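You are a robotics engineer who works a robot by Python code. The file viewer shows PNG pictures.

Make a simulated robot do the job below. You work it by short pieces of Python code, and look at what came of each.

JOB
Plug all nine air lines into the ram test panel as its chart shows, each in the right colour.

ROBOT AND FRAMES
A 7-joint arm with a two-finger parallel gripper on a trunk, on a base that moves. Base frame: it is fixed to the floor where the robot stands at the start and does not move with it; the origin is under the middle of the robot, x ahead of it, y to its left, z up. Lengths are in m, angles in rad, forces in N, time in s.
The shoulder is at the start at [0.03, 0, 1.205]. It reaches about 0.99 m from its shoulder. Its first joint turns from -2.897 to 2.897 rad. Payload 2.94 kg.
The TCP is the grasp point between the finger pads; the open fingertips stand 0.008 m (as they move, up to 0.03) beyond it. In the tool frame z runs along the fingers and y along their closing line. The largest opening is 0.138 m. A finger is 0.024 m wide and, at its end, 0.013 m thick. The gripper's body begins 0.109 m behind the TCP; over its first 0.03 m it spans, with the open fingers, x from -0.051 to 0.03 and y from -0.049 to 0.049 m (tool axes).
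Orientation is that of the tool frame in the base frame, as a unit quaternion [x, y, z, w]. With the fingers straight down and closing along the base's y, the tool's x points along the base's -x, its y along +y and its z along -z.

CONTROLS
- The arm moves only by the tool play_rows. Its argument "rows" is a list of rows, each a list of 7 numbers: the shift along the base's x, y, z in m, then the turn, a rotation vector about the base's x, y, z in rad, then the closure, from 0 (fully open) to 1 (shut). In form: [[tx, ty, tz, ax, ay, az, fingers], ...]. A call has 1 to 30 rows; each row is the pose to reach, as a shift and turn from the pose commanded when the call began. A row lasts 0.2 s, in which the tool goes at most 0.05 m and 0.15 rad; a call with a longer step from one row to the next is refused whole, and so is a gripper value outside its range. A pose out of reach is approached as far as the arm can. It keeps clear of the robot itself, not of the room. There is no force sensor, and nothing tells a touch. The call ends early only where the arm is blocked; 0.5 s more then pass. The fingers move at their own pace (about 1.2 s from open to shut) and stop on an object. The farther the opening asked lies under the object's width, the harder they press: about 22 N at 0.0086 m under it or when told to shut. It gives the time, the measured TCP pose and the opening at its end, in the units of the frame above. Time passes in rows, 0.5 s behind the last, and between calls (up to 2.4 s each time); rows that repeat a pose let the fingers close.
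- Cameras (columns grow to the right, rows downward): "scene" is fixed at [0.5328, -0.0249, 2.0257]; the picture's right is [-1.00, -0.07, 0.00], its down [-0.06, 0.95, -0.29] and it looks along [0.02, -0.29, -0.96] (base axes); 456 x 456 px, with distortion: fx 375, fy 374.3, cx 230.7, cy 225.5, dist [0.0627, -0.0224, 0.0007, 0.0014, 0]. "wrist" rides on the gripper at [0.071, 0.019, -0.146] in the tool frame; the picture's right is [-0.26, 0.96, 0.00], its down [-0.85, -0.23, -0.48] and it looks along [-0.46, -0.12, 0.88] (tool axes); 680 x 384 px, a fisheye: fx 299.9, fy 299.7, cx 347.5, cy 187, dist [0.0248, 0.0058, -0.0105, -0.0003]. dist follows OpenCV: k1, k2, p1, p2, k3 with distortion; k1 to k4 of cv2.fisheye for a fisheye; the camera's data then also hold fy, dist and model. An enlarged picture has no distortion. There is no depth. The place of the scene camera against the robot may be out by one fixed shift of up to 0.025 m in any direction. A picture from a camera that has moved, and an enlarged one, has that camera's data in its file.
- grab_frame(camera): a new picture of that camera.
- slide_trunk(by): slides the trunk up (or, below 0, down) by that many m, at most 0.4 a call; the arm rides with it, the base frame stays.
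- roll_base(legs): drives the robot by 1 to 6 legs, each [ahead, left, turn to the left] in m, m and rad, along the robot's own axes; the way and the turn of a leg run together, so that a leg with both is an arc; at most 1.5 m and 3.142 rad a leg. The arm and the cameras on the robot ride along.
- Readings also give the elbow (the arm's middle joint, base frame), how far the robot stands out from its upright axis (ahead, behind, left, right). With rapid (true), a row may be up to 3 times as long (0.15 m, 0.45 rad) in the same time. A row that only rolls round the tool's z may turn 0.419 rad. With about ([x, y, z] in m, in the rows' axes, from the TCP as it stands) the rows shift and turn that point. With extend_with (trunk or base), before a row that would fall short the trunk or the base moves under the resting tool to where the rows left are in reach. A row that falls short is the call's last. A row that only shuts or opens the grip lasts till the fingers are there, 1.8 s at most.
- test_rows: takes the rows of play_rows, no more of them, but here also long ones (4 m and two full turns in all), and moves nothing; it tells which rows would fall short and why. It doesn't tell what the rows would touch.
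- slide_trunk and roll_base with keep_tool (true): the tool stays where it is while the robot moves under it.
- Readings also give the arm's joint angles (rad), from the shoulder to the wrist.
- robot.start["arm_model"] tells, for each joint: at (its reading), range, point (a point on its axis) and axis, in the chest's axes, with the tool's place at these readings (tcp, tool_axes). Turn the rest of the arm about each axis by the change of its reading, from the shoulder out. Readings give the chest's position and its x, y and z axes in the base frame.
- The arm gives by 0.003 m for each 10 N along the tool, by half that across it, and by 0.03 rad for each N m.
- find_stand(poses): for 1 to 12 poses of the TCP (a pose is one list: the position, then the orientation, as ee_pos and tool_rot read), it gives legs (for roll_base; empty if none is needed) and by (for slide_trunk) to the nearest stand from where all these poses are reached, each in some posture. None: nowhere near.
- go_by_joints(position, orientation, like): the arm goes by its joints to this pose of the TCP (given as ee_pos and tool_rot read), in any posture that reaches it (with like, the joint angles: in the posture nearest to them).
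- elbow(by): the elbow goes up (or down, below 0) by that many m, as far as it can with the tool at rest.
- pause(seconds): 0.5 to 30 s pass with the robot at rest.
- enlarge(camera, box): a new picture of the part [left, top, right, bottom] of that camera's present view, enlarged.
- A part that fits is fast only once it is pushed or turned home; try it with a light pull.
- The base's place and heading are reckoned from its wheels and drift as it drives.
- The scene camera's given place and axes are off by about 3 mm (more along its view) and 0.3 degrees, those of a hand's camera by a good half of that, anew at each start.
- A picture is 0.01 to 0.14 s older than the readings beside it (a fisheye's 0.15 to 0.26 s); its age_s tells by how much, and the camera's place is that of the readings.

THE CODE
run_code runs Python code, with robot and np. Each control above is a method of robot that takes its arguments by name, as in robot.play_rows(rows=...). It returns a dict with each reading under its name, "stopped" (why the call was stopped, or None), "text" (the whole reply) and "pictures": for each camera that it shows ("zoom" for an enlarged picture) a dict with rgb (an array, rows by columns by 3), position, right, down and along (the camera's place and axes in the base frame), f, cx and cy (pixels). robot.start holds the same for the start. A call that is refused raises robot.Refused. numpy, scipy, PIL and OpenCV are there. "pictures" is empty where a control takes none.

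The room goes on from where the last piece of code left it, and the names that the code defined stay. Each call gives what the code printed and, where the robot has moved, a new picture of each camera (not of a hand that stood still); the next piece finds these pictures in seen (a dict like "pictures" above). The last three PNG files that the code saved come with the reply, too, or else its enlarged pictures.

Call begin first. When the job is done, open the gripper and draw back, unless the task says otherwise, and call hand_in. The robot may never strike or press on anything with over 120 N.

Request:
begin()

```text
The code runs in /workdir/runs/start0.
time_s: 0.0
ee_pos: [0.1735, -0.3085, 1.2902]
tool_rot: [0.0, 1.0, 0.0, 0.0]
gripper_width: 0.1378
joint angles: [0.192, -0.195, -0.803, 1.808, -0.141, 1.471, -0.97]
elbow: [-0.0216, -0.0166, 1.5627]
trunk travel left (down, up): [-0.425, 0.029]
robot x, y, heading: [0.0016, 0.002, -0.0]
stands out: [0.283, 0.283, 0.283, 0.401]
chest position: [-0.0004, 0.0003, 1.2048]
chest axes: [[1.0, 0.0, 0.0], [0.0, 1.0, 0.0], [0.0, 0.0, 1.0]]
at 0 s; pictures: scene, wrist
```

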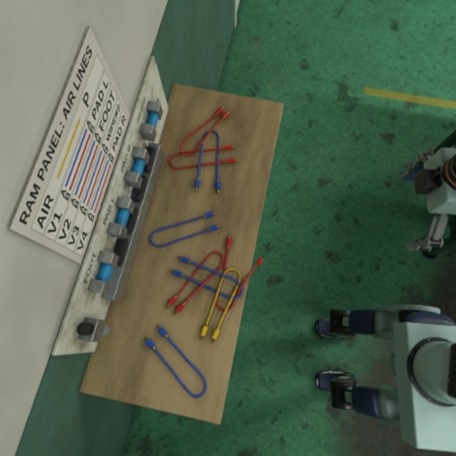

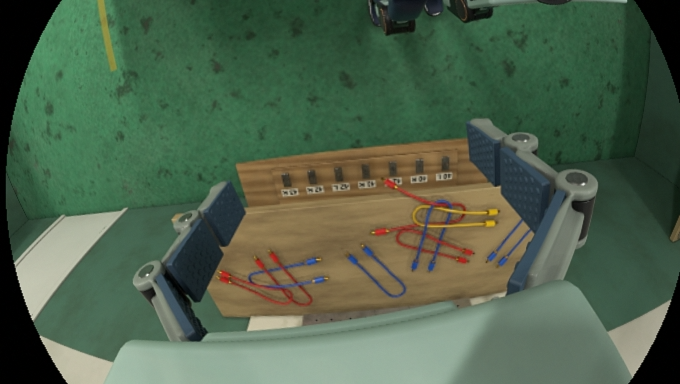

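```python
print(robot.start.keys())
for k,v in robot.start.items():
    if k!='pictures': print(k,v)
for k,v in robot.start['pictures'].items():
    print(k,{a:b for a,b in v.items() if a!='rgb'})
r=robot.enlarge(camera='scene',box=[0,20,180,290])
r2=robot.enlarge(camera='scene',box=[40,50,200,360])
r3=robot.enlarge(camera='scene',box=[130,80,290,420])
print(r['text'])
```

```text
dict_keys(['stopped', 'text', 'time_s', 'ee_pos', 'tool_rot', 'gripper_width', 'joint angles', 'elbow', 'trunk travel left (down, up)', 'robot x, y, heading', 'stands out', 'chest position', 'chest axes', 'pictures', 'arm_model'])
stopped None
text time_s: 0.0
ee_pos: [0.1735, -0.3085, 1.2902]
tool_rot: [0.0, 1.0, 0.0, 0.0]
gripper_width: 0.1378
joint angles: [0.192, -0.195, -0.803, 1.808, -0.141, 1.471, -0.97]
elbow: [-0.0216, -0.0166, 1.5627]
trunk travel left (down, up): [-0.425, 0.029]
robot x, y, heading: [0.0016, 0.002, -0.0]
stands out: [0.283, 0.283, 0.283, 0.401]
chest position: [-0.0004, 0.0003, 1.2048]
chest axes: [[1.0, 0.0, 0.0], [0.0, 1.0, 0.0], [0.0, 0.0, 1.0]]
time_s 0.0
ee_pos [0.1735, -0.3085, 1.2902]
tool_rot [0.0, 1.0, 0.0, 0.0]
gripper_width 0.1378
joint angles [0.192, -0.195, -0.803, 1.808, -0.141, 1.471, -0.97]
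elbow [-0.0216, -0.0166, 1.5627]
trunk travel left (down, up) [-0.425, 0.029]
robot x, y, heading [0.0016, 0.002, -0.0]
stands out [0.283, 0.283, 0.283, 0.401]
chest position [-0.0004, 0.0003, 1.2048]
chest axes [[1.0, 0.0, 0.0], [0.0, 1.0, 0.0], [0.0, 0.0, 1.0]]
arm_model {'at': [0.19199, -0.19583, -0.80233, 1.80799, -0.14085, 1.47149, -0.9704], 'range': [[-2.86234, 2.86234], [-1.46608, 2.05949], [-2.56563, 2.56563], [0.03491, 2.56563], [-2.86234, 2.86234], [-2.00713, 2.00713], [-3.00197, 3.00197]], 'point': [[0.03, 0.0, -0.14], [0.03, 0.0, 0.0], [0.0094, 0.004, 0.1059], [-0.0206, -0.0152, 0.3577], [0.0403, -0.1127, 0.3803], [0.1741, -0.3081, 0.3568], [0.1741, -0.3081, 0.2868]], 'axis': [[0.0, 0.0, -1.0], [0.1908, 0.9816, 0.0], [-0.191, 0.0371, 0.9809], [0.8248, 0.5478, 0.1399], [0.5621, -0.8211, -0.0991], [0.8252, 0.5649, 0.0002], [0.0002, 0.0001, -1.0]], 'slides': [False, False, False, False, False, False, False], 'tcp': [0.1742, -0.3081, 0.0848], 'tool_axes': [[-1.0, 0.0001, -0.0002], [0.0001, 1.0, 0.0001], [0.0002, 0.0001, -1.0]]}
scene {'position': array([ 0.5328, -0.0249,  2.0257]), 'right': array([-0.9978, -0.067 ,  0.    ]), 'down': array([-0.064 ,  0.954 , -0.2928]), 'along': array([ 0.0196, -0.2922, -0.9562]), 'f': 375.0, 'cx': 230.7, 'cy': 225.5, 'fy': 374.3, 'dist': array([ 0.0627, -0.0224,  0.0007,  0.0014,  0.    ]), 'model': 'radial', 'age_s': 0.106}
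wrist {'position': array([ 0.1032, -0.2883,  1.4364]), 'right': array([0.262 , 0.965 , 0.0011]), 'down': array([ 0.8484, -0.2309,  0.4764]), 'along': array([ 0.4599, -0.1239, -0.8792]), 'f': 299.9, 'cx': 347.5, 'cy': 187.0, 'fy': 299.7, 'dist': array([ 0.0248,  0.0058, -0.0105, -0.0003]), 'model': 'fisheye', 'age_s': 0.203}
1.71 times; it has an f, cx and cy of its own
at 0 s; pictures: 002_zoom.png, 003_zoom.png, 004_zoom.png
```

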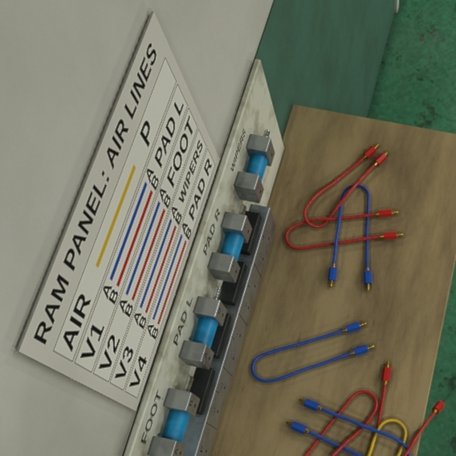

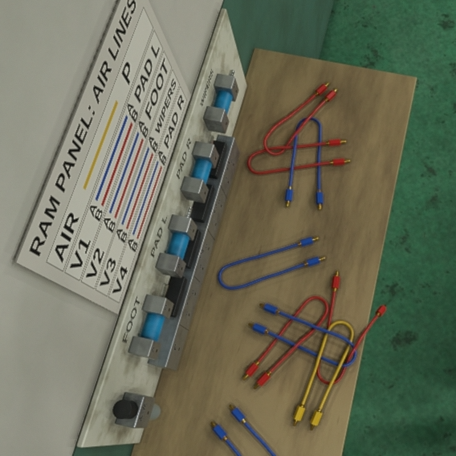

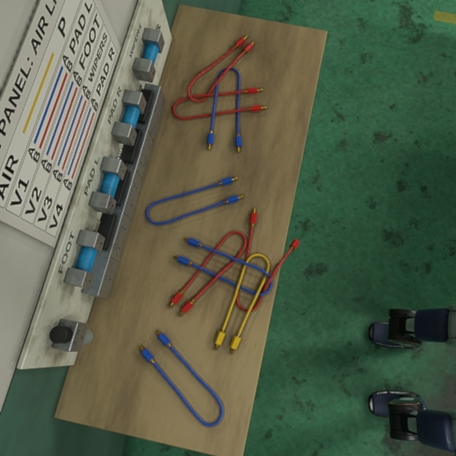

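```python
import cv2, numpy as np
from scipy.spatial.transform import Rotation as Rot
from PIL import Image
np.set_printoptions(precision=4,suppress=True,linewidth=150)
S={'last':robot.start}
def upd(r):
    if 'ee_pos' in r: S['last']=r
    if r.get('stopped'): print('STOPPED:',r['stopped'])
    return r
def pose():
    r=S['last']; return np.array(r['ee_pos']),Rot.from_quat(r['tool_rot'])
def ray(pic,uv):
    uv=np.array(uv,float).reshape(-1,1,2)
    K=np.array([[pic['f'],0,pic['cx']],[0,pic.get('fy',pic['f']),pic['cy']],[0,0,1]])
    m=pic.get('model')
    if m=='fisheye':
        xd=(uv[:,0,0]-K[0,2])/K[0,0]; yd=(uv[:,0,1]-K[1,2])/K[1,1]
        td=np.hypot(xd,yd); t=td.copy(); k=pic['dist']
        for i in range(20): t=td/(1+k[0]*t**2+k[1]*t**4+k[2]*t**6+k[3]*t**8)
        s=np.sin(t)/np.maximum(td,1e-9)
        d=np.stack([xd*s,yd*s,np.cos(t)],1)
    else:
        dist=np.array(pic['dist']) if pic.get('dist') is not None else np.zeros(5)
        n=cv2.undistortPoints(uv,K,dist).reshape(-1,2)
        d=np.c_[n,np.ones(len(n))]
    M=np.stack([pic['right'],pic['down'],pic['along']],1)
    d=d@M.T; d/=np.linalg.norm(d,axis=1,keepdims=True)
    return d[0] if len(d)==1 else d
def proj(pic,P):
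    P=np.array(P,float).reshape(-1,3)
    M=np.stack([pic['right'],pic['down'],pic['along']],1)
    c=(P-np.array(pic['position']))@np.linalg.inv(M).T
    K=np.array([[pic['f'],0,pic['cx']],[0,pic.get('fy',pic['f']),pic['cy']],[0,0,1]])
    if pic.get('model')=='fisheye':
        r=np.hypot(c[:,0],c[:,1]); t=np.arctan2(r,c[:,2]);k=pic['dist']
        td=t*(1+k[0]*t**2+k[1]*t**4+k[2]*t**6+k[3]*t**8)
        uv=np.stack([K[0,0]*td*c[:,0]/np.maximum(r,1e-12)+K[0,2],K[1,1]*td*c[:,1]/np.maximum(r,1e-12)+K[1,2]],1)
    else:
        dist=np.array(pic['dist']) if pic.get('dist') is not None else np.zeros(5)
        uv=cv2.projectPoints(c,np.zeros(3),np.zeros(3),K,dist)[0].reshape(-1,2)
    return uv[0] if len(uv)==1 else uv
def hit(pic,uv,p0,n):
    d=ray(pic,uv); o=np.array(pic['position']); n=np.array(n,float)
    t=((np.array(p0)-o)@n)/(d@n)
    return o+d*(t[...,None] if np.ndim(t) else t)
def hitz(pic,uv,z): return hit(pic,uv,[0,0,z],[0,0,1])
def tri(obs):
    A=np.zeros((3,3));b=np.zeros(3)
    for pic,uv in obs:
        d=ray(pic,uv);o=np.array(pic['position']);Mx=np.eye(3)-np.outer(d,d);A+=Mx;b+=Mx@o
    P=np.linalg.solve(A,b)
    res=[np.linalg.norm(np.cross(P-np.array(pic['position']),ray(pic,uv))) for pic,uv in obs]
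    return P,np.array(res)
sc=robot.start['pictures']['scene']; wr=robot.start['pictures']['wrist']
for a,b in [((262,261),(389,183)),((229,241),(377,232)),((204,331),(493,224)),((213,228),(367,247))]:
    print(tri([(sc,a),(wr,b)]))
print({a:b for a,b in r3['pictures']['zoom'].items() if a!='rgb'})
```

```text
(array([ 0.4464, -0.2799,  0.8107]), array([0.0012, 0.0012]))
(array([ 0.5592, -0.3348,  0.8376]), array([0.0003, 0.0003]))
(array([ 0.6115, -0.0424,  0.8577]), array([0.0057, 0.0057]))
(array([ 0.6153, -0.3763,  0.8214]), array([0.0038, 0.0038]))
{'position': array([ 0.5328, -0.0249,  2.0257]), 'right': array([-0.9978, -0.067 ,  0.    ]), 'down': array([-0.064 ,  0.954 , -0.2928]), 'along': array([ 0.0196, -0.2922, -0.9562]), 'f': 508.3, 'cx': 255.8, 'cy': 195.9, 'age_s': 0.106}
at 0 s; pictures: none, as the robot has not moved
```

```python
for uv in [(283,103),(220,423),(80,392),(173,85)]:
    print(uv,hitz(sc,uv,0.82))
def Rtool(zdir,xhint):
    z=np.array(zdir,float);z/=np.linalg.norm(z)
    x=np.array(xhint,float);x=x-z*(x@z);x/=np.linalg.norm(x)
    return Rot.from_matrix(np.stack([x,np.cross(z,x),z],1))
def rows_to(p,R,g,p0=None,R0=None,step=0.04,astep=0.12,n=None):
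    if p0 is None: p0,R0=pose()
    dp=np.array(p)-p0; rv=(R*R0.inv()).as_rotvec()
    if n is None: n=max(1,int(np.ceil(max(np.linalg.norm(dp)/step,np.linalg.norm(rv)/astep))))
    return [list(dp*(i/n))+list(rv*(i/n))+[g] for i in range(1,n+1)]
for xh in ([0,0,1],[0,0,-1]):
    R=Rtool([1,0,-0.1],xh)
    rr=rows_to([0.5,-0.25,1.1],R,0,n=1)
    print(robot.test_rows(rows=rr)['text'])
    print(robot.find_stand(poses=[[0.5,-0.25,1.1]+list(R.as_quat())])['text'])
```

```text
(283, 103) [ 0.3962 -0.8811  0.82  ]
(220, 423) [0.5489 0.1981 0.82  ]
(80, 392) [0.9619 0.1427 0.82  ]
(173, 85) [ 0.8115 -0.9316  0.82  ]
every row is in reach
legs: []
by: 0.0
would fall short: row 1 (row 1: the arm would meet the robot's body; short by 0.376 m and 1.449 rad; another posture of the arm reaches the last pose; with extend_with the robot looks for a place from which the rows are in reach)
legs: []
by: 0.0
at 0 s; pictures: scene, wrist
```

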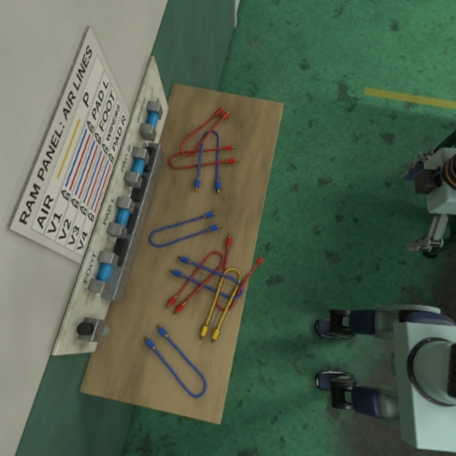

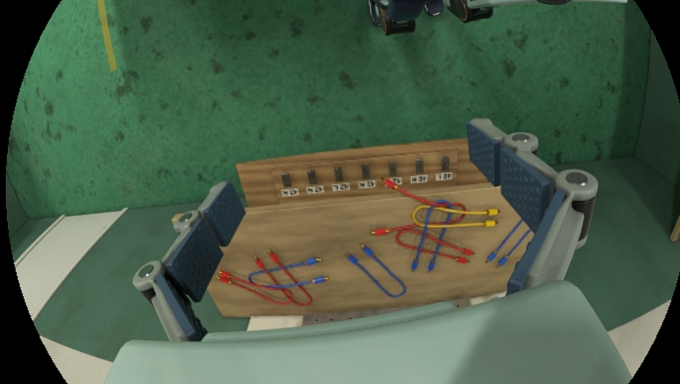

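```python
def play(rows,**kw):
    r=None
    return upd(robot.play_rows(rows=[[float(v) for v in x] for x in rows],**kw))
S['g']=0.0
S['cp'],S['cR']=pose()
def goto(p=None,R=None,g=None,step=0.04,astep=0.12,hold=0,verbose=True,**kw):
    p0,R0=S['cp'],S['cR']
    if p is None: p=p0
    if R is None: R=R0
    if g is None: g=S['g']
    p=np.array(p,float)
    dp=p-p0; rv=(R*R0.inv()).as_rotvec()
    n=max(1,int(np.ceil(max(np.linalg.norm(dp)/step,np.linalg.norm(rv)/astep)-1e-9)))
    k=int(np.ceil(n/(30-hold))); m=int(np.ceil(n/k))
    for j in range(k):
        rows=[list(dp/k*(i/m))+list(rv/k*(i/m))+[g] for i in range(1,m+1)]
        if j==k-1: rows+= [rows[-1]]*hold
        r=play(rows,**kw)
        S['g']=g
        if r.get('stopped') or 'short' in r['text']:
            print(r['text']); S['cp'],S['cR']=pose(); return r
    S['cp'],S['cR']=p,R
    pm,Rm=pose()
    if verbose: print('at',pm,'err',(pm-p)*1000,'ang',(Rm*R.inv()).as_rotvec(),'w',r['gripper_width'],'t',r['time_s'])
    return r
yaw=np.radians(-8.07)
N=np.array([np.cos(yaw),np.sin(yaw),0]); L=np.array([-np.sin(yaw),np.cos(yaw),0]); Z=np.array([0,0,1.])
R1=Rtool([1,0,-0.1],[0,0,1])
r=goto([0.5,-0.25,1.15],R1)
print(r['text'])
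```

```text
at [ 0.4996 -0.2487  1.1504] err [-0.4  1.3  0.4] ang [0.     0.0022 0.    ] w 0.1378 t 5.9
time_s: 5.9
ee_pos: [0.4996, -0.2487, 1.1504]
tool_rot: [0.742, 0.0, 0.67, 0.0]
gripper_width: 0.1378
joint angles: [0.56, 0.511, -0.36, 2.405, 2.251, 1.443, 0.307]
elbow: [0.1949, -0.1188, 1.5058]
joints allow a turn about the tool's z of: [2.793, -4.014]
trunk travel left (down, up): [-0.425, 0.029]
robot x, y, heading: [0.0016, 0.002, -0.0]
stands out: [0.51, 0.283, 0.283, 0.341]
chest position: [-0.0005, 0.0002, 1.2043]
chest axes: [[1.0, 0.0, 0.0002], [0.0, 1.0, 0.0001], [-0.0002, -0.0001, 1.0]]
at 6 s; pictures: scene, wrist
```

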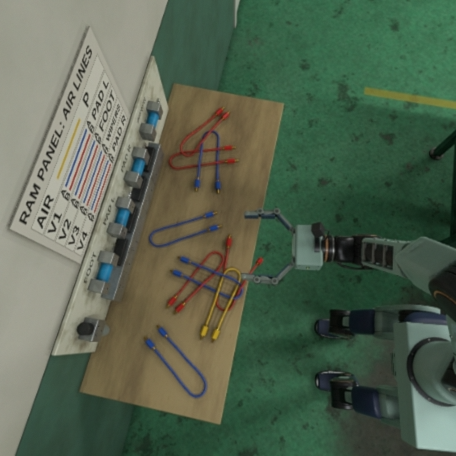

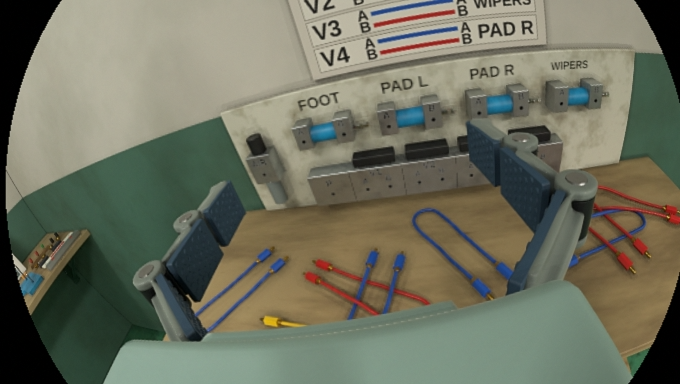

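```python
PICS={}
def zoom(box,cam='wrist',name=None):
    r=robot.enlarge(camera=cam,box=[int(v) for v in box]); p=r['pictures']['zoom']
    if name: PICS[name]=p
    return p
def grab(cam='wrist',name=None):
    r=robot.grab_frame(camera=cam); p=r['pictures'][cam]
    if name: PICS[name]=p
    return p
PICS['w1']=seen['wrist']
zoom([235,85,475,220],name='z1a')
R2=Rtool([1,-0.14,0.25],[0,0,1])
r=goto([0.56,-0.38,1.16],R2)
zoom([200,0,520,180],name='z1b')
```

```text
at [ 0.5595 -0.3803  1.1595] err [-0.5 -0.3 -0.5] ang [ 0.0015 -0.0031  0.0082] w 0.1378 t 7.2
at 7 s; pictures: scene, wrist, 012_zoom.png, 014_zoom.png
```

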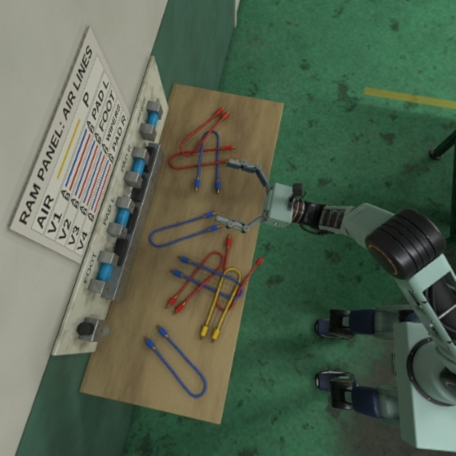

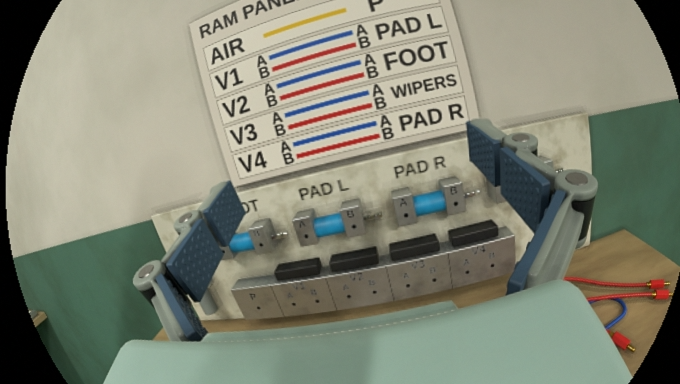

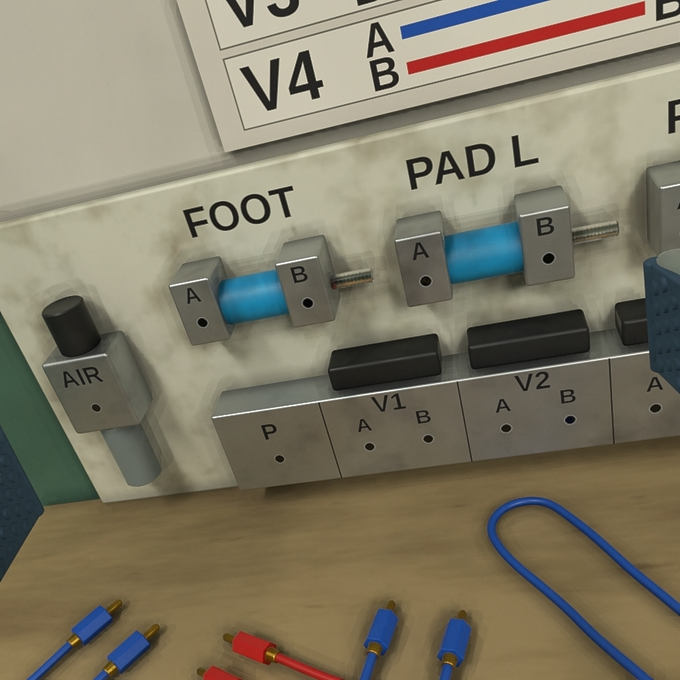

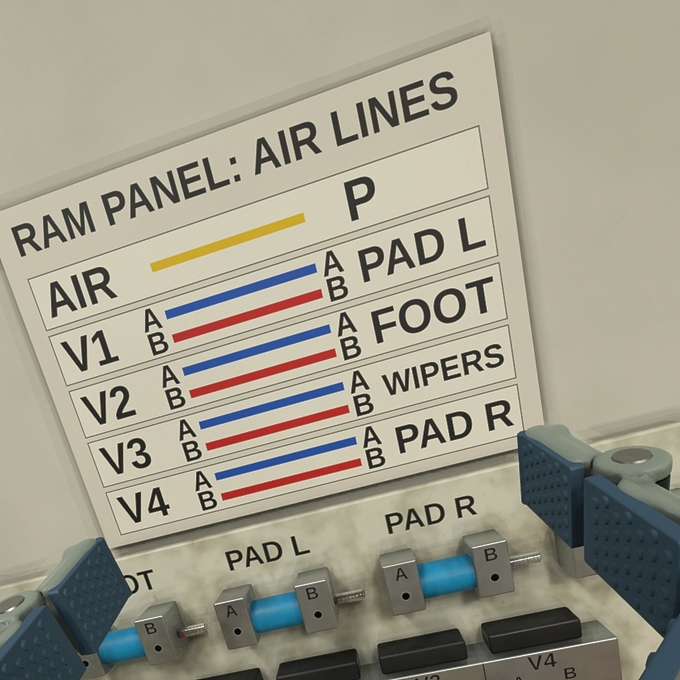

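```python
PICS['w2']=seen['wrist']
a=PICS['z1a'];b=PICS['z1b'];w2=PICS['w2']
print({k:v for k,v in a.items() if k!='rgb'})
for n,o in {'FB':[(a,(307,302)),(b,(157,647))],'LA':[(a,(425,281)),(b,(237,631))],'LB':[(a,(548,258)),(b,(318,614))],
            'P':[(a,(279,459)),(w2,(258.5,307.5))],'V1A':[(a,(369,446)),(w2,(294,304))],'V2B':[(a,(570,419)),(w2,(374.5,292))]}.items():
    print(n,*tri(o))
R3=Rtool([1,-0.14,0.1],[0,0,1])
r=goto([0.6,-0.58,1.05],R3)
zoom([235,85,475,300],name='z2a')
```

```text
{'position': array([ 0.362 , -0.267 ,  1.2355]), 'right': array([-0.0281, -0.965 , -0.2608]), 'down': array([-0.5577,  0.2316, -0.7971]), 'along': array([ 0.8296,  0.123 , -0.5447]), 'f': 776.1, 'cx': 316.1, 'cy': 439.9, 'age_s': 0.211}
FB [ 0.8387 -0.22    1.0331] [0.0027 0.0027]
LA [ 0.8279 -0.2973  1.0313] [0.0029 0.0029]
LB [ 0.8168 -0.3725  1.0305] [0.003 0.003]
P [ 0.8536 -0.1628  0.9075] [0.0034 0.0034]
V1A [ 0.8451 -0.233   0.9054] [0.003 0.003]
V2B [ 0.8184 -0.3759  0.9071] [0.0034 0.0034]
at [ 0.602  -0.5794  1.0507] err [2.  0.6 0.7] ang [-0.002  -0.0047  0.0001] w 0.1378 t 8.9
at 9 s; pictures: scene, wrist, 017_zoom.png
```

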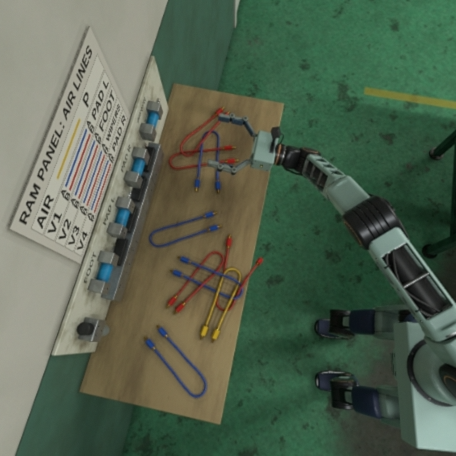

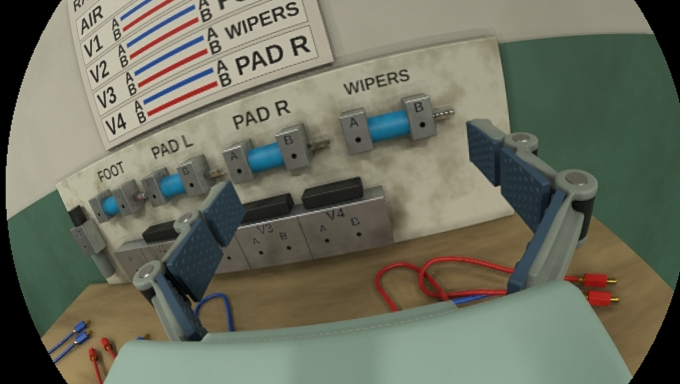

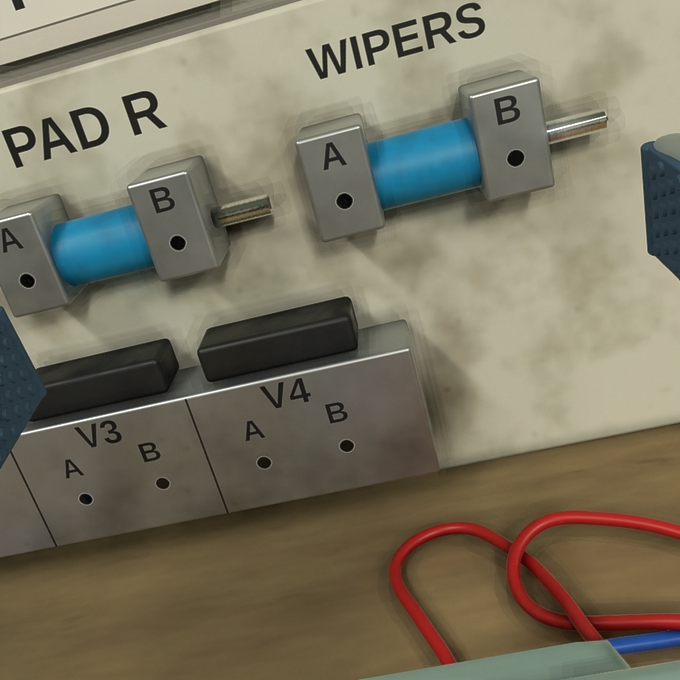

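```python
import time
PICS['w3']=seen['wrist']
r=goto([0.42,-0.2,1.15],Rtool([1,0,-0.6],[0,0,1]))
r=upd(robot.roll_base(legs=[[0.0,-0.275,0.0],[0.05,0,-0.155]]))
print(r['text'])
S['cp'],S['cR']=pose()
```

```text
at [ 0.4209 -0.2007  1.1498] err [ 0.9 -0.7 -0.2] ang [ 0.0002  0.001  -0.0045] w 0.1378 t 11.6
time_s: 15.5
ee_pos: [0.4364, -0.5459, 1.1517]
tool_rot: [0.868, -0.066, 0.49, 0.036]
gripper_width: 0.1378
joint angles: [0.351, 0.0, -0.553, 2.56, 1.803, 0.764, 0.675]
elbow: [0.0972, -0.3179, 1.5665]
trunk travel left (down, up): [-0.425, 0.028]
robot x, y, heading: [0.0521, -0.2852, -0.148]
stands out: [0.434, 0.283, 0.283, 0.293]
chest position: [0.0509, -0.2851, 1.2049]
chest axes: [[0.9886, -0.1505, -0.0004], [0.1505, 0.9886, 0.0], [0.0004, 0.0, 1.0]]
at 15 s; pictures: scene, wrist
```

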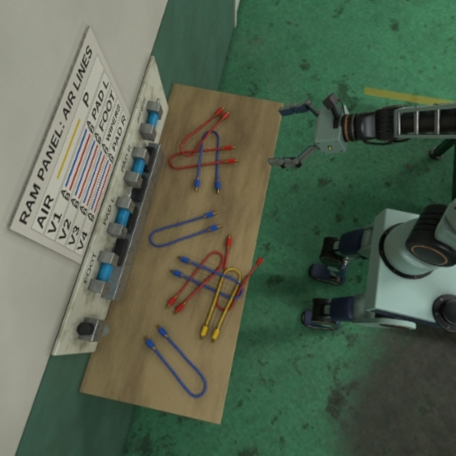

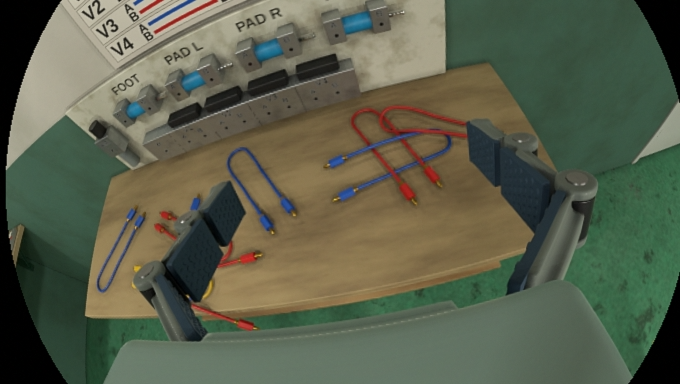

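```python
yaw=np.radians(-9.0)
N=np.array([np.cos(yaw),np.sin(yaw),0]); L=np.array([-np.sin(yaw),np.cos(yaw),0])
def Rt(tilt,yawd=0,flip=False,roll=0):
    # tool pointing along N turned by yawd (deg), tilted down by tilt (deg); camera on top unless flip
    d=Rot.from_euler('z',yawd,degrees=True).apply(N); t=np.radians(tilt)
    z=d*np.cos(t)-Z*np.sin(t); x=d*np.sin(t)+Z*np.cos(t)
    return Rtool(z,-x if flip else x)*Rot.from_euler('z',roll,degrees=True)
def zoomP(P,half=57,name=None,cam='wrist',pic=None):
    if pic is None: pic=grab(cam)
    u,v=proj(pic,P); W,H=pic['rgb'].shape[1],pic['rgb'].shape[0]
    u=np.clip(u,half,W-half); v=np.clip(v,half,H-half)
    return zoom([round(u-half),round(v-half),round(u-half)+2*half,round(v-half)+2*half],cam,name)
r=goto([0.5,-0.4,1.1],Rt(30))
r=goto([0.72,-0.37,0.96],Rt(10),hold=3)
w=grab()
z=zoomP([0.822,-0.355,0.907],pic=w,name='h1')
print({k:v for k,v in z.items() if k!='rgb'})
r=goto([0.58,-0.37,0.92],Rt(50),hold=3)
w=grab()
z=zoomP([0.60,-0.38,0.825],pic=w,name='p1')
```

```text
time_s: 16.0
ee_pos: [0.4372, -0.5441, 1.1511]
tool_rot: [0.868, -0.066, 0.49, 0.036]
gripper_width: 0.1378
joint angles: [0.347, -0.002, -0.55, 2.562, 1.812, 0.761, 0.672]
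elbow: [0.0972, -0.3179, 1.5665]
out of reach, approached as far as the arm can: row 1 (row 1: joint 4 at its end (1 is at the shoulder); short by 0.031 m and 0.0 rad)
joints allow a turn about the tool's z of: [2.269, -3.665]
trunk travel left (down, up): [-0.425, 0.028]
robot x, y, heading: [0.0523, -0.2852, -0.148]
stands out: [0.435, 0.283, 0.283, 0.292]
chest position: [0.0507, -0.2851, 1.2049]
chest axes: [[0.9886, -0.1508, 0.0001], [0.1508, 0.9886, 0.0], [-0.0001, 0.0, 1.0]]
time_s: 16.7
ee_pos: [0.444, -0.5404, 1.1468]
tool_rot: [0.866, -0.062, 0.495, 0.034]
gripper_width: 0.1378
joint angles: [0.339, 0.028, -0.539, 2.562, 1.855, 0.78, 0.639]
elbow: [0.1039, -0.3236, 1.5641]
out of reach, approached as far as the arm can: row 1 (row 1: joint 4 at its end (1 is at the shoulder); short by 0.029 m and 0.035 rad)
joints allow a turn about the tool's z of: [2.269, -3.665]
trunk travel left (down, up): [-0.425, 0.028]
robot x, y, heading: [0.0523, -0.2852, -0.148]
stands out: [0.443, 0.283, 0.283, 0.287]
chest position: [0.0505, -0.2851, 1.2049]
chest axes: [[0.9886, -0.1508, 0.0004], [0.1508, 0.9886, 0.0], [-0.0004, 0.0, 1.0]]
{'position': array([ 0.3535, -0.5467,  1.2822]), 'right': array([-0.268 , -0.9359, -0.2289]), 'down': array([-0.7994,  0.3487, -0.4894]), 'along': array([ 0.5378,  0.0518, -0.8416]), 'f': 1444.1, 'cx': 925.0, 'cy': 681.5, 'age_s': 0.224}
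time_s: 17.3
ee_pos: [0.4498, -0.5376, 1.1405]
tool_rot: [0.871, -0.064, 0.487, 0.03]
gripper_width: 0.1378
joint angles: [0.325, 0.042, -0.525, 2.559, 1.876, 0.761, 0.641]
elbow: [0.1145, -0.3217, 1.5643]
out of reach, approached as far as the arm can: row 1 (row 1: joint 4 at its end (1 is at the shoulder); short by 0.031 m and 0.035 rad)
joints allow a turn about the tool's z of: [2.269, -3.491]
trunk travel left (down, up): [-0.425, 0.028]
robot x, y, heading: [0.0523, -0.2852, -0.148]
stands out: [0.447, 0.283, 0.283, 0.284]
chest position: [0.0506, -0.2851, 1.2049]
chest axes: [[0.9886, -0.1508, 0.0003], [0.1508, 0.9886, 0.0], [-0.0003, 0.0, 1.0]]
at 17 s; pictures: scene, wrist, 025_zoom.png, 028_zoom.png
```

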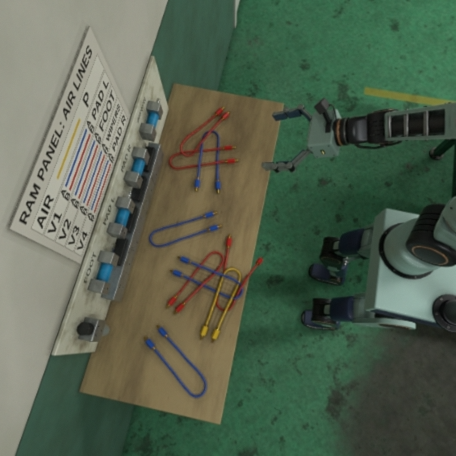

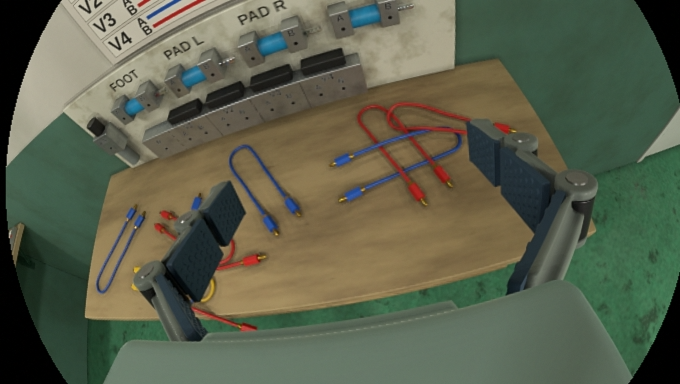

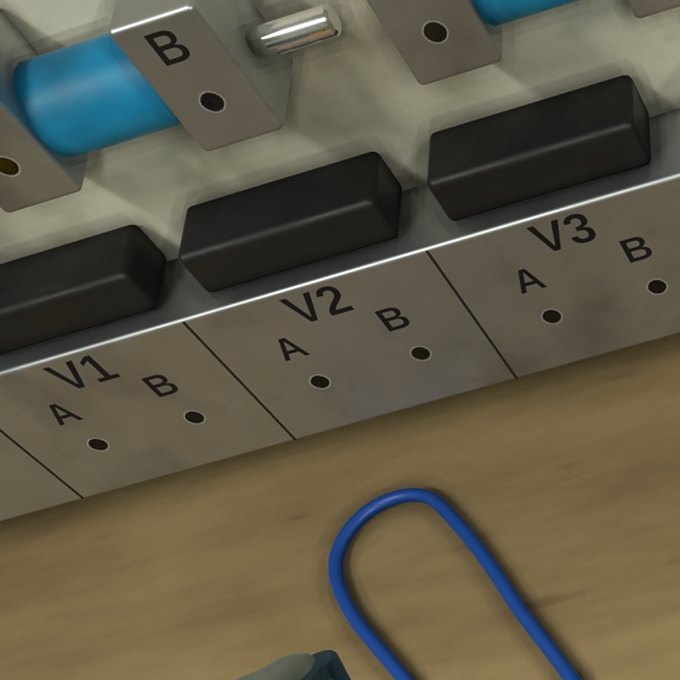

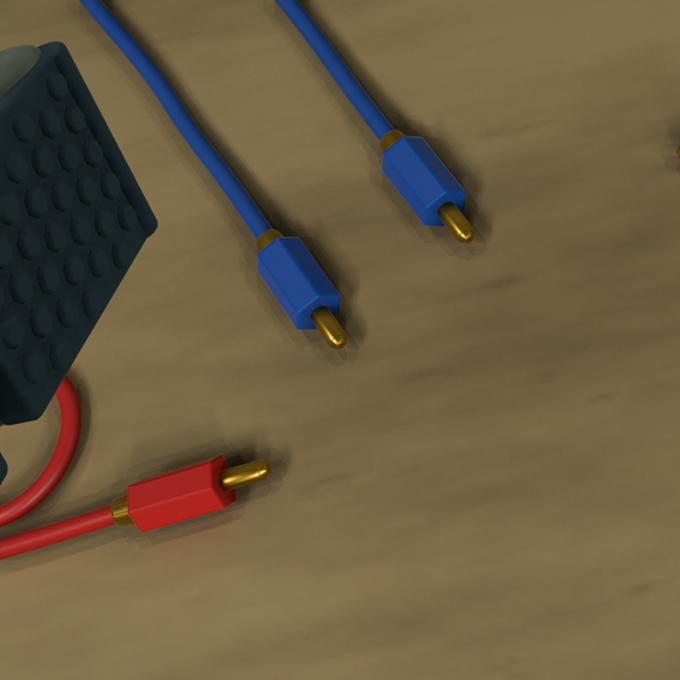

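```python
class Short(Exception): pass
def test(p,R,p0=None,R0=None):
    if p0 is None: p0,R0=S['cp'],S['cR']
    return robot.test_rows(rows=[[float(v) for v in list(np.array(p)-p0)+list((R*R0.inv()).as_rotvec())+[S['g']]]])['text']
def testpath(wps):
    p0,R0=S['cp'],S['cR']
    return robot.test_rows(rows=[[float(v) for v in list(np.array(p)-p0)+list((R*R0.inv()).as_rotvec())+[S['g']]] for p,R in wps])['text']
def goto(p=None,R=None,g=None,step=0.04,astep=0.12,hold=0,verbose=True,check=True,**kw):
    p0,R0=S['cp'],S['cR']
    if p is None: p=p0
    if R is None: R=R0
    if g is None: g=S['g']
    p=np.array(p,float)
    dp=p-p0; rv=(R*R0.inv()).as_rotvec()
    if check and (np.linalg.norm(dp)>0.02 or np.linalg.norm(rv)>0.05):
        t=test(p,R)
        if 'every row is in reach' not in t: raise Short('test: '+t)
    n=max(1,int(np.ceil(max(np.linalg.norm(dp)/step,np.linalg.norm(rv)/astep)-1e-9)))
    k=int(np.ceil(n/(30-hold))); m=int(np.ceil(n/k))
    for j in range(k):
        rows=[list(dp/k*(i/m))+list(rv/k*(i/m))+[g] for i in range(1,m+1)]
        if j==k-1: rows+= [rows[-1]]*hold
        r=play(rows,**kw)
        S['g']=g
        if r.get('stopped') or 'short' in r['text']:
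            S['cp'],S['cR']=pose(); raise Short(r['text'])
    S['cp'],S['cR']=p,R
    pm,Rm=pose()
    if verbose: print('at',pm,'err',((pm-p)*1000).round(1),'ang',(Rm*R.inv()).as_rotvec(),'w',r['gripper_width'],'q',np.round(r['joint angles'],2))
    return r
AM=robot.start['arm_model']
def fk(q,r=None,full=False):
    if r is None: r=S['last']
    pts=np.array(AM['point']+[AM['tcp']]); ax=np.array(AM['axis']); T=np.array(AM['tool_axes']).T
    for i in range(7):
        Rm=Rot.from_rotvec(ax[i]/np.linalg.norm(ax[i])*(q[i]-AM['at'][i])).as_matrix()
        pts[i+1:]=(pts[i+1:]-pts[i])@Rm.T+pts[i]; ax[i+1:]=ax[i+1:]@Rm.T; T=Rm@T
    C=np.array(r['chest axes']).T; c=np.array(r['chest position'])
    pts=pts@C.T+c; T=C@T
    if full: return pts,ax@C.T,T
    return pts[-1],Rot.from_matrix(T)
r=S['last']; p,R=fk(r['joint angles']); print(p,r['ee_pos'],R.as_quat(),r['tool_rot'])
print(fk(r['joint angles'],full=True)[0])
for p,R in [([0.6,-0.45,1.1],Rt(35)),([0.72,-0.37,0.96],Rt(10)),([0.58,-0.37,0.92],Rt(50))]: print(test(p,R))
```

```text
[ 0.4502 -0.538   1.1393] [0.4498, -0.5376, 1.1405] [ 0.8707 -0.0647  0.4866  0.0309] [0.871, -0.064, 0.487, 0.03]
[[ 0.0803 -0.2896  1.0649]
 [ 0.0803 -0.2896  1.2049]
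 [ 0.0843 -0.2917  1.3128]
 [ 0.112  -0.3253  1.5633]
 [ 0.1578 -0.3998  1.4854]
 [ 0.2208 -0.5063  1.2821]
 [ 0.2799 -0.5144  1.2454]
 [ 0.4502 -0.538   1.1393]]
every row is in reach
would fall short: row 1 (row 1: joint 4 at its end (1 is at the shoulder); short by 0.354 m and 0.367 rad; another posture of the arm reaches the last pose; with extend_with the robot looks for a place from which the rows are in reach)
would fall short: row 1 (row 1: joint 4 at its end (1 is at the shoulder); short by 0.295 m and 0.314 rad; another posture of the arm reaches the last pose; with extend_with the robot looks for a place from which the rows are in reach)
at 17 s; pictures: scene, wrist
```

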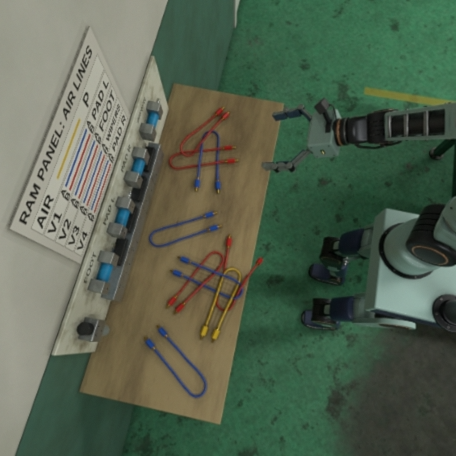

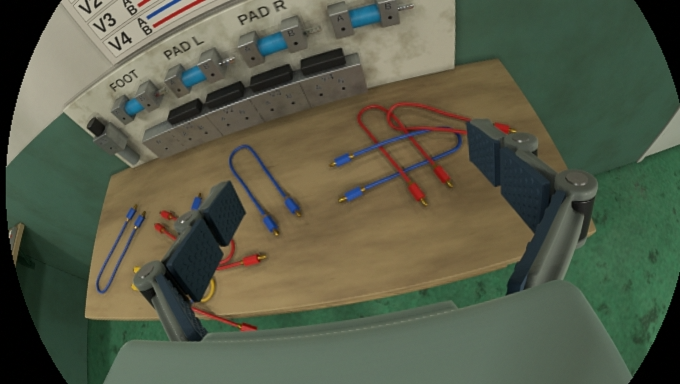

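```python
r=goto([0.62,-0.47,1.1],Rt(30))
r=goto([0.70,-0.37,0.98],Rt(15),hold=3)
w=grab()
z=zoomP([0.822,-0.355,0.907],pic=w,name='h1')
print({k:v for k,v in z.items() if k!='rgb'})
for i in range(3):
    r=upd(robot.pause(seconds=0.5)); print(r['ee_pos'],r['tool_rot'],r['joint angles'],grab()['position'])
```

```text
at [ 0.6229 -0.47    1.102 ] err [2.9 0.  2. ] ang [-0.0019  0.0016 -0.0035] w 0.1378 q [-0.    0.35 -0.31  2.33  2.63  0.64  0.37]
Traceback (most recent call last):
  File "code10", line 3, in <module>
    r=goto([0.70,-0.37,0.98],Rt(15),hold=3)
  File "code9", line 18, in goto
    if 'every row is in reach' not in t: raise Short('test: '+t)
                                         ^^^^^^^^^^^^^^^^^^^^^^^
Short: test: would fall short: row 1 (row 1: joint 5 at its end (1 is at the shoulder); short by 0.093 m and 0.14 rad; another posture of the arm reaches the last pose; with extend_with the robot looks for a place from which the rows are in reach)
at 19 s; pictures: scene, wrist
```

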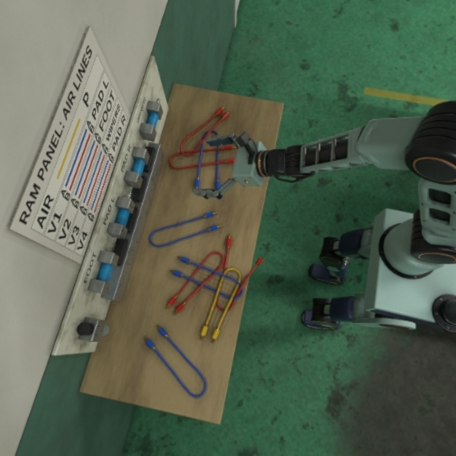

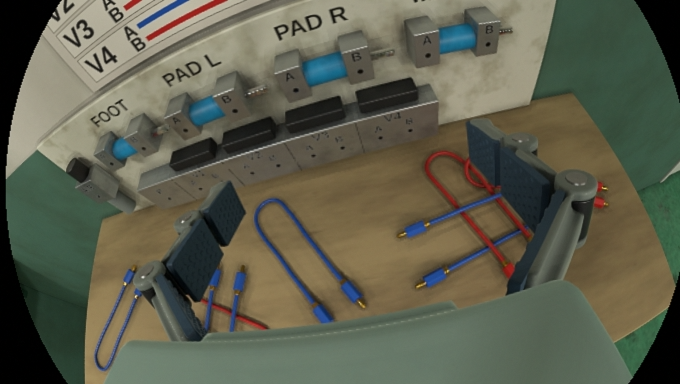

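```python
from scipy.optimize import least_squares
QR=np.array(AM['range'])
def ik(p,R,q0,w=0.02):
    q0=np.clip(np.array(q0,float),QR[:,0]+1e-3,QR[:,1]-1e-3)
    def f(q):
        pp,RR=fk(q); return np.r_[(pp-p)*10,(RR*R.inv()).as_rotvec()*3,w*(q-q0)]
    s=least_squares(f,q0,bounds=(QR[:,0],QR[:,1]))
    return s.x,np.linalg.norm(s.fun[:6])
def W(yawd=0,tilt=60,roll=0): return Rt(tilt,yawd,True,roll)
r=goto([0.55,-0.55,1.12],Rt(60))
r=goto([0.52,-0.5,1.1],Rt(90))
for a in (90,-90):
    print(a,testpath([(S['cp'],Rt(90,a)),]))
print(r['text'])
```

```text
at [ 0.5534 -0.5527  1.1192] err [ 3.4 -2.7 -0.8] ang [ 0.0002 -0.0063 -0.0003] w 0.1378 q [ 0.14  0.26 -0.38  2.    0.71  0.52  2.11]
at [ 0.5239 -0.503   1.0996] err [ 3.9 -3.  -0.4] ang [-0.0098  0.0028  0.0029] w 0.1378 q [-0.15  0.46 -0.57  1.71  0.27  1.05  2.63]
90 every row is in reach
-90 would fall short: row 1 (row 1: joint 6, 7 at its end (1 is at the shoulder); short by 0.002 m and 0.471 rad; another posture of the arm reaches the last pose; with extend_with the robot looks for a place from which the rows are in reach)
time_s: 21.6
ee_pos: [0.5239, -0.503, 1.0996]
tool_rot: [0.997, -0.077, -0.001, 0.005]
gripper_width: 0.1378
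joint angles: [-0.148, 0.461, -0.574, 1.707, 0.274, 1.052, 2.632]
elbow: [0.2669, -0.3082, 1.5167]
joints allow a turn about the tool's z of: [1.047, -6.283]
trunk travel left (down, up): [-0.425, 0.028]
robot x, y, heading: [0.0524, -0.2852, -0.148]
stands out: [0.598, 0.283, 0.283, 0.283]
chest position: [0.0512, -0.285, 1.2051]
chest axes: [[0.9886, -0.1508, -0.0004], [0.1508, 0.9886, -0.0001], [0.0004, 0.0001, 1.0]]
at 22 s; pictures: scene, wrist
```

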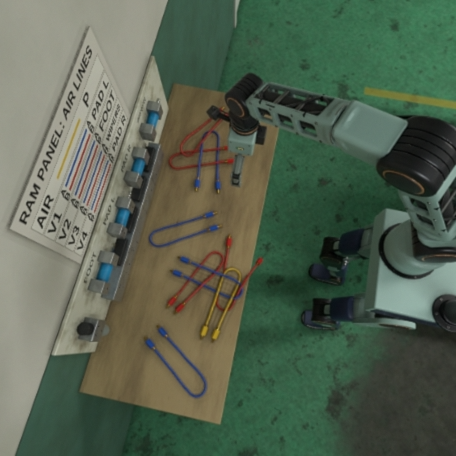

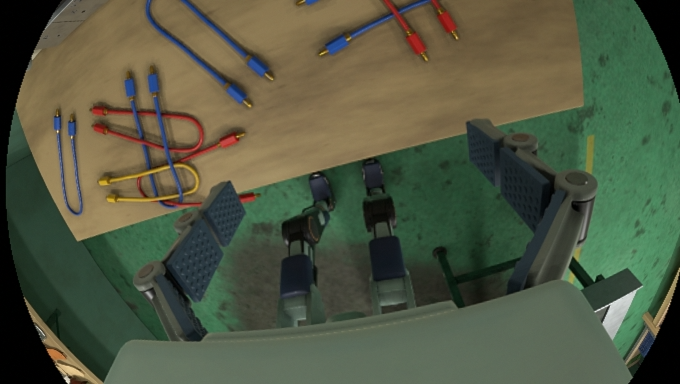

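```python
r=goto([0.55,-0.45,1.12],Rt(90,90))
r=goto([0.56,-0.40,1.12],W(0,90))
r=upd(robot.slide_trunk(by=-0.17,keep_tool=True)); print(r['text'])
r=upd(robot.pause(seconds=1)); S['cp'],S['cR']=pose()
r=goto([0.66,-0.36,1.05],W(0,60),hold=2)
for i in range(3):
    r=upd(robot.pause(seconds=0.5)); print(r['ee_pos'],r['tool_rot'],r['joint angles'],grab()['position'])
```

```text
at [ 0.5522 -0.451   1.1206] err [ 2.2 -1.   0.6] ang [-0.0033 -0.0054  0.007 ] w 0.1378 q [-0.02  0.41 -0.25  1.65  0.11  1.09  1.31]
at [ 0.5621 -0.4006  1.12  ] err [ 2.1 -0.6  0. ] ang [-0.002   0.0002  0.0049] w 0.1378 q [ 0.12  0.39  0.05  1.66 -0.03  1.09 -0.05]
time_s: 31.0
ee_pos: [0.5611, -0.401, 1.1201]
tool_rot: [0.078, 0.997, -0.001, 0.0]
gripper_width: 0.1378
joint angles: [0.129, 0.314, 0.073, 1.286, -0.024, 1.543, -0.052]
elbow: [0.2207, -0.3277, 1.3676]
trunk travel left (down, up): [-0.255, 0.198]
robot x, y, heading: [0.0524, -0.2852, -0.148]
stands out: [0.574, 0.283, 0.283, 0.283]
chest position: [0.0501, -0.2843, 1.0356]
chest axes: [[0.9886, -0.1508, 0.0001], [0.1508, 0.9886, 0.0], [-0.0001, 0.0, 1.0]]
at [ 0.6613 -0.3603  1.0499] err [ 1.3 -0.3 -0.1] ang [0.0002 0.0001 0.0017] w 0.1378 q [ 0.04  0.22  0.1   1.72 -0.07  0.68  0.09]
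[0.6613, -0.3603, 1.0498] [0.075, 0.963, -0.02, 0.258] [0.044, 0.22, 0.096, 1.724, -0.07, 0.679, 0.093] [ 0.5311 -0.3198  1.1405]
[0.6613, -0.3603, 1.0498] [0.075, 0.963, -0.02, 0.258] [0.044, 0.22, 0.096, 1.724, -0.07, 0.679, 0.093] [ 0.5311 -0.3198  1.1405]
[0.6613, -0.3603, 1.0497] [0.075, 0.963, -0.02, 0.258] [0.042, 0.22, 0.096, 1.724, -0.07, 0.679, 0.093] [ 0.5311 -0.3198  1.1405]
at 35 s; pictures: scene, wrist
```

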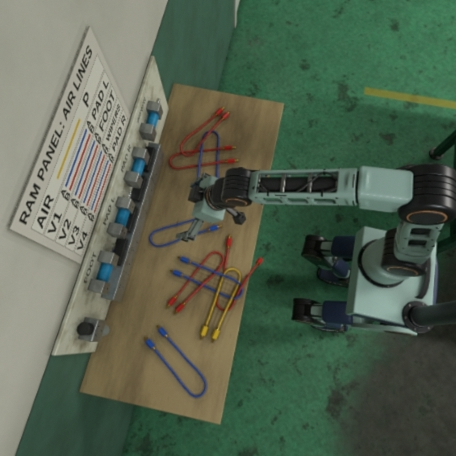

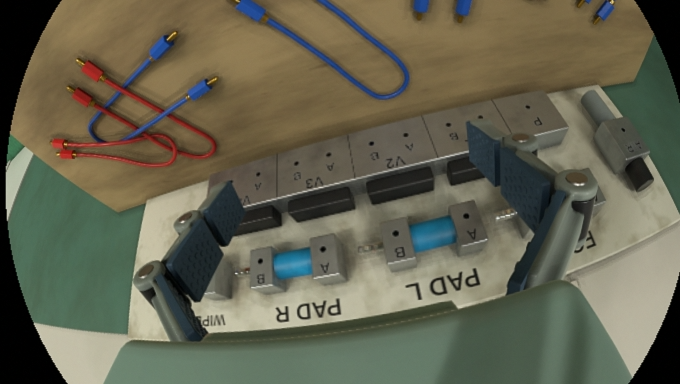

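```python
a=PICS['z1a'];b=PICS['z1b'];c=PICS['z2a']
pv=np.array([0.8451,-0.233,0.905]); pr=np.array([0.8387,-0.22,1.033])
H={}
for n,pic,uv,p0 in [('AIR',a,(96,407),pr),('FA',a,(202,322),pr),('FB',a,(307,302),pr),('LA',a,(425,281),pr),('LB',a,(548,258),pr),
  ('P',a,(279,459),pv),('V1A',a,(369,446),pv),('V1B',a,(428,439),pv),('V2A',a,(506,428),pv),('V2B',a,(570,419),pv),
  ('V3A',c,(85,498),pv),('V3B',c,(163,483),pv),('V4A',c,(264,462),pv),('V4B',c,(346,445),pv),('RA',c,(27,280),pr),('RB',c,(178,242),pr),('WA',c,(344,200),pr),('WB',c,(515,157),pr)]:
    H[n]=hit(pic,uv,p0,N); print(n,H[n],round(H[n]@L,4),round(H[n]@N,4))
def rectify(pic,P,e1,e2,half=0.012,res=0.0001):
    n=int(round(half/res)); g=np.arange(-n,n+1)*res
    X,Y=np.meshgrid(g,g)
    pts=P+X.reshape(-1,1)*e1+Y.reshape(-1,1)*e2
    uv=projf(pic,pts).astype(np.float32).reshape(2*n+1,2*n+1,2)
    return cv2.remap(np.ascontiguousarray(pic['rgb']),uv[...,0],uv[...,1],cv2.INTER_CUBIC,borderMode=cv2.BORDER_CONSTANT)
def projf(pic,P):
    if pic.get('model'): return proj(pic,P)
    M=np.stack([pic['right'],pic['down'],pic['along']],1)
    c=(np.array(P,float)-np.array(pic['position']))@np.linalg.inv(M).T
    return np.stack([pic['f']*c[...,0]/c[...,2]+pic['cx'],pic['f']*c[...,1]/c[...,2]+pic['cy']],-1)
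w=grab(); ims=[]
for n in ['V2A','V2B','V3A','V3B','LA','LB','RA','RB']:
    z=zoomP(H[n],pic=w); ims.append(rectify(z,H[n],-L,-Z,half=0.015))
Image.fromarray(np.vstack([np.hstack(ims[:4]),np.hstack(ims[4:])])).save('rect.png')
```

```text
AIR [ 0.8672 -0.0401  0.9792] 0.0961 0.8628
FA [ 0.8506 -0.1448  1.0305] -0.01 0.8628
FB [ 0.8388 -0.2192  1.0302] -0.0853 0.8628
LA [ 0.8266 -0.2966  1.0288] -0.1636 0.8628
LB [ 0.8147 -0.3714  1.0282] -0.2394 0.8628
P [ 0.8565 -0.1612  0.9016] -0.0253 0.8711
V1A [ 0.8452 -0.2323  0.9017] -0.0973 0.8711
V1B [ 0.8382 -0.2765  0.9004] -0.1419 0.8711
V2A [ 0.8293 -0.3326  0.9003] -0.1988 0.8711
V2B [ 0.8224 -0.3766  0.9002] -0.2433 0.8711
V3A [ 0.8137 -0.4316  0.9013] -0.299 0.8711
V3B [ 0.8067 -0.4757  0.9007] -0.3437 0.8711
V4A [ 0.7979 -0.5312  0.9009] -0.3998 0.8711
V4B [ 0.791  -0.5746  0.901 ] -0.4438 0.8711
RA [ 0.8016 -0.4541  1.0269] -0.3231 0.8628
RB [ 0.7899 -0.5278  1.0269] -0.3978 0.8628
WA [ 0.7779 -0.604   1.027 ] -0.4749 0.8628
WB [ 0.7662 -0.6775  1.027 ] -0.5492 0.8628
at 35 s; pictures: rect.png
```

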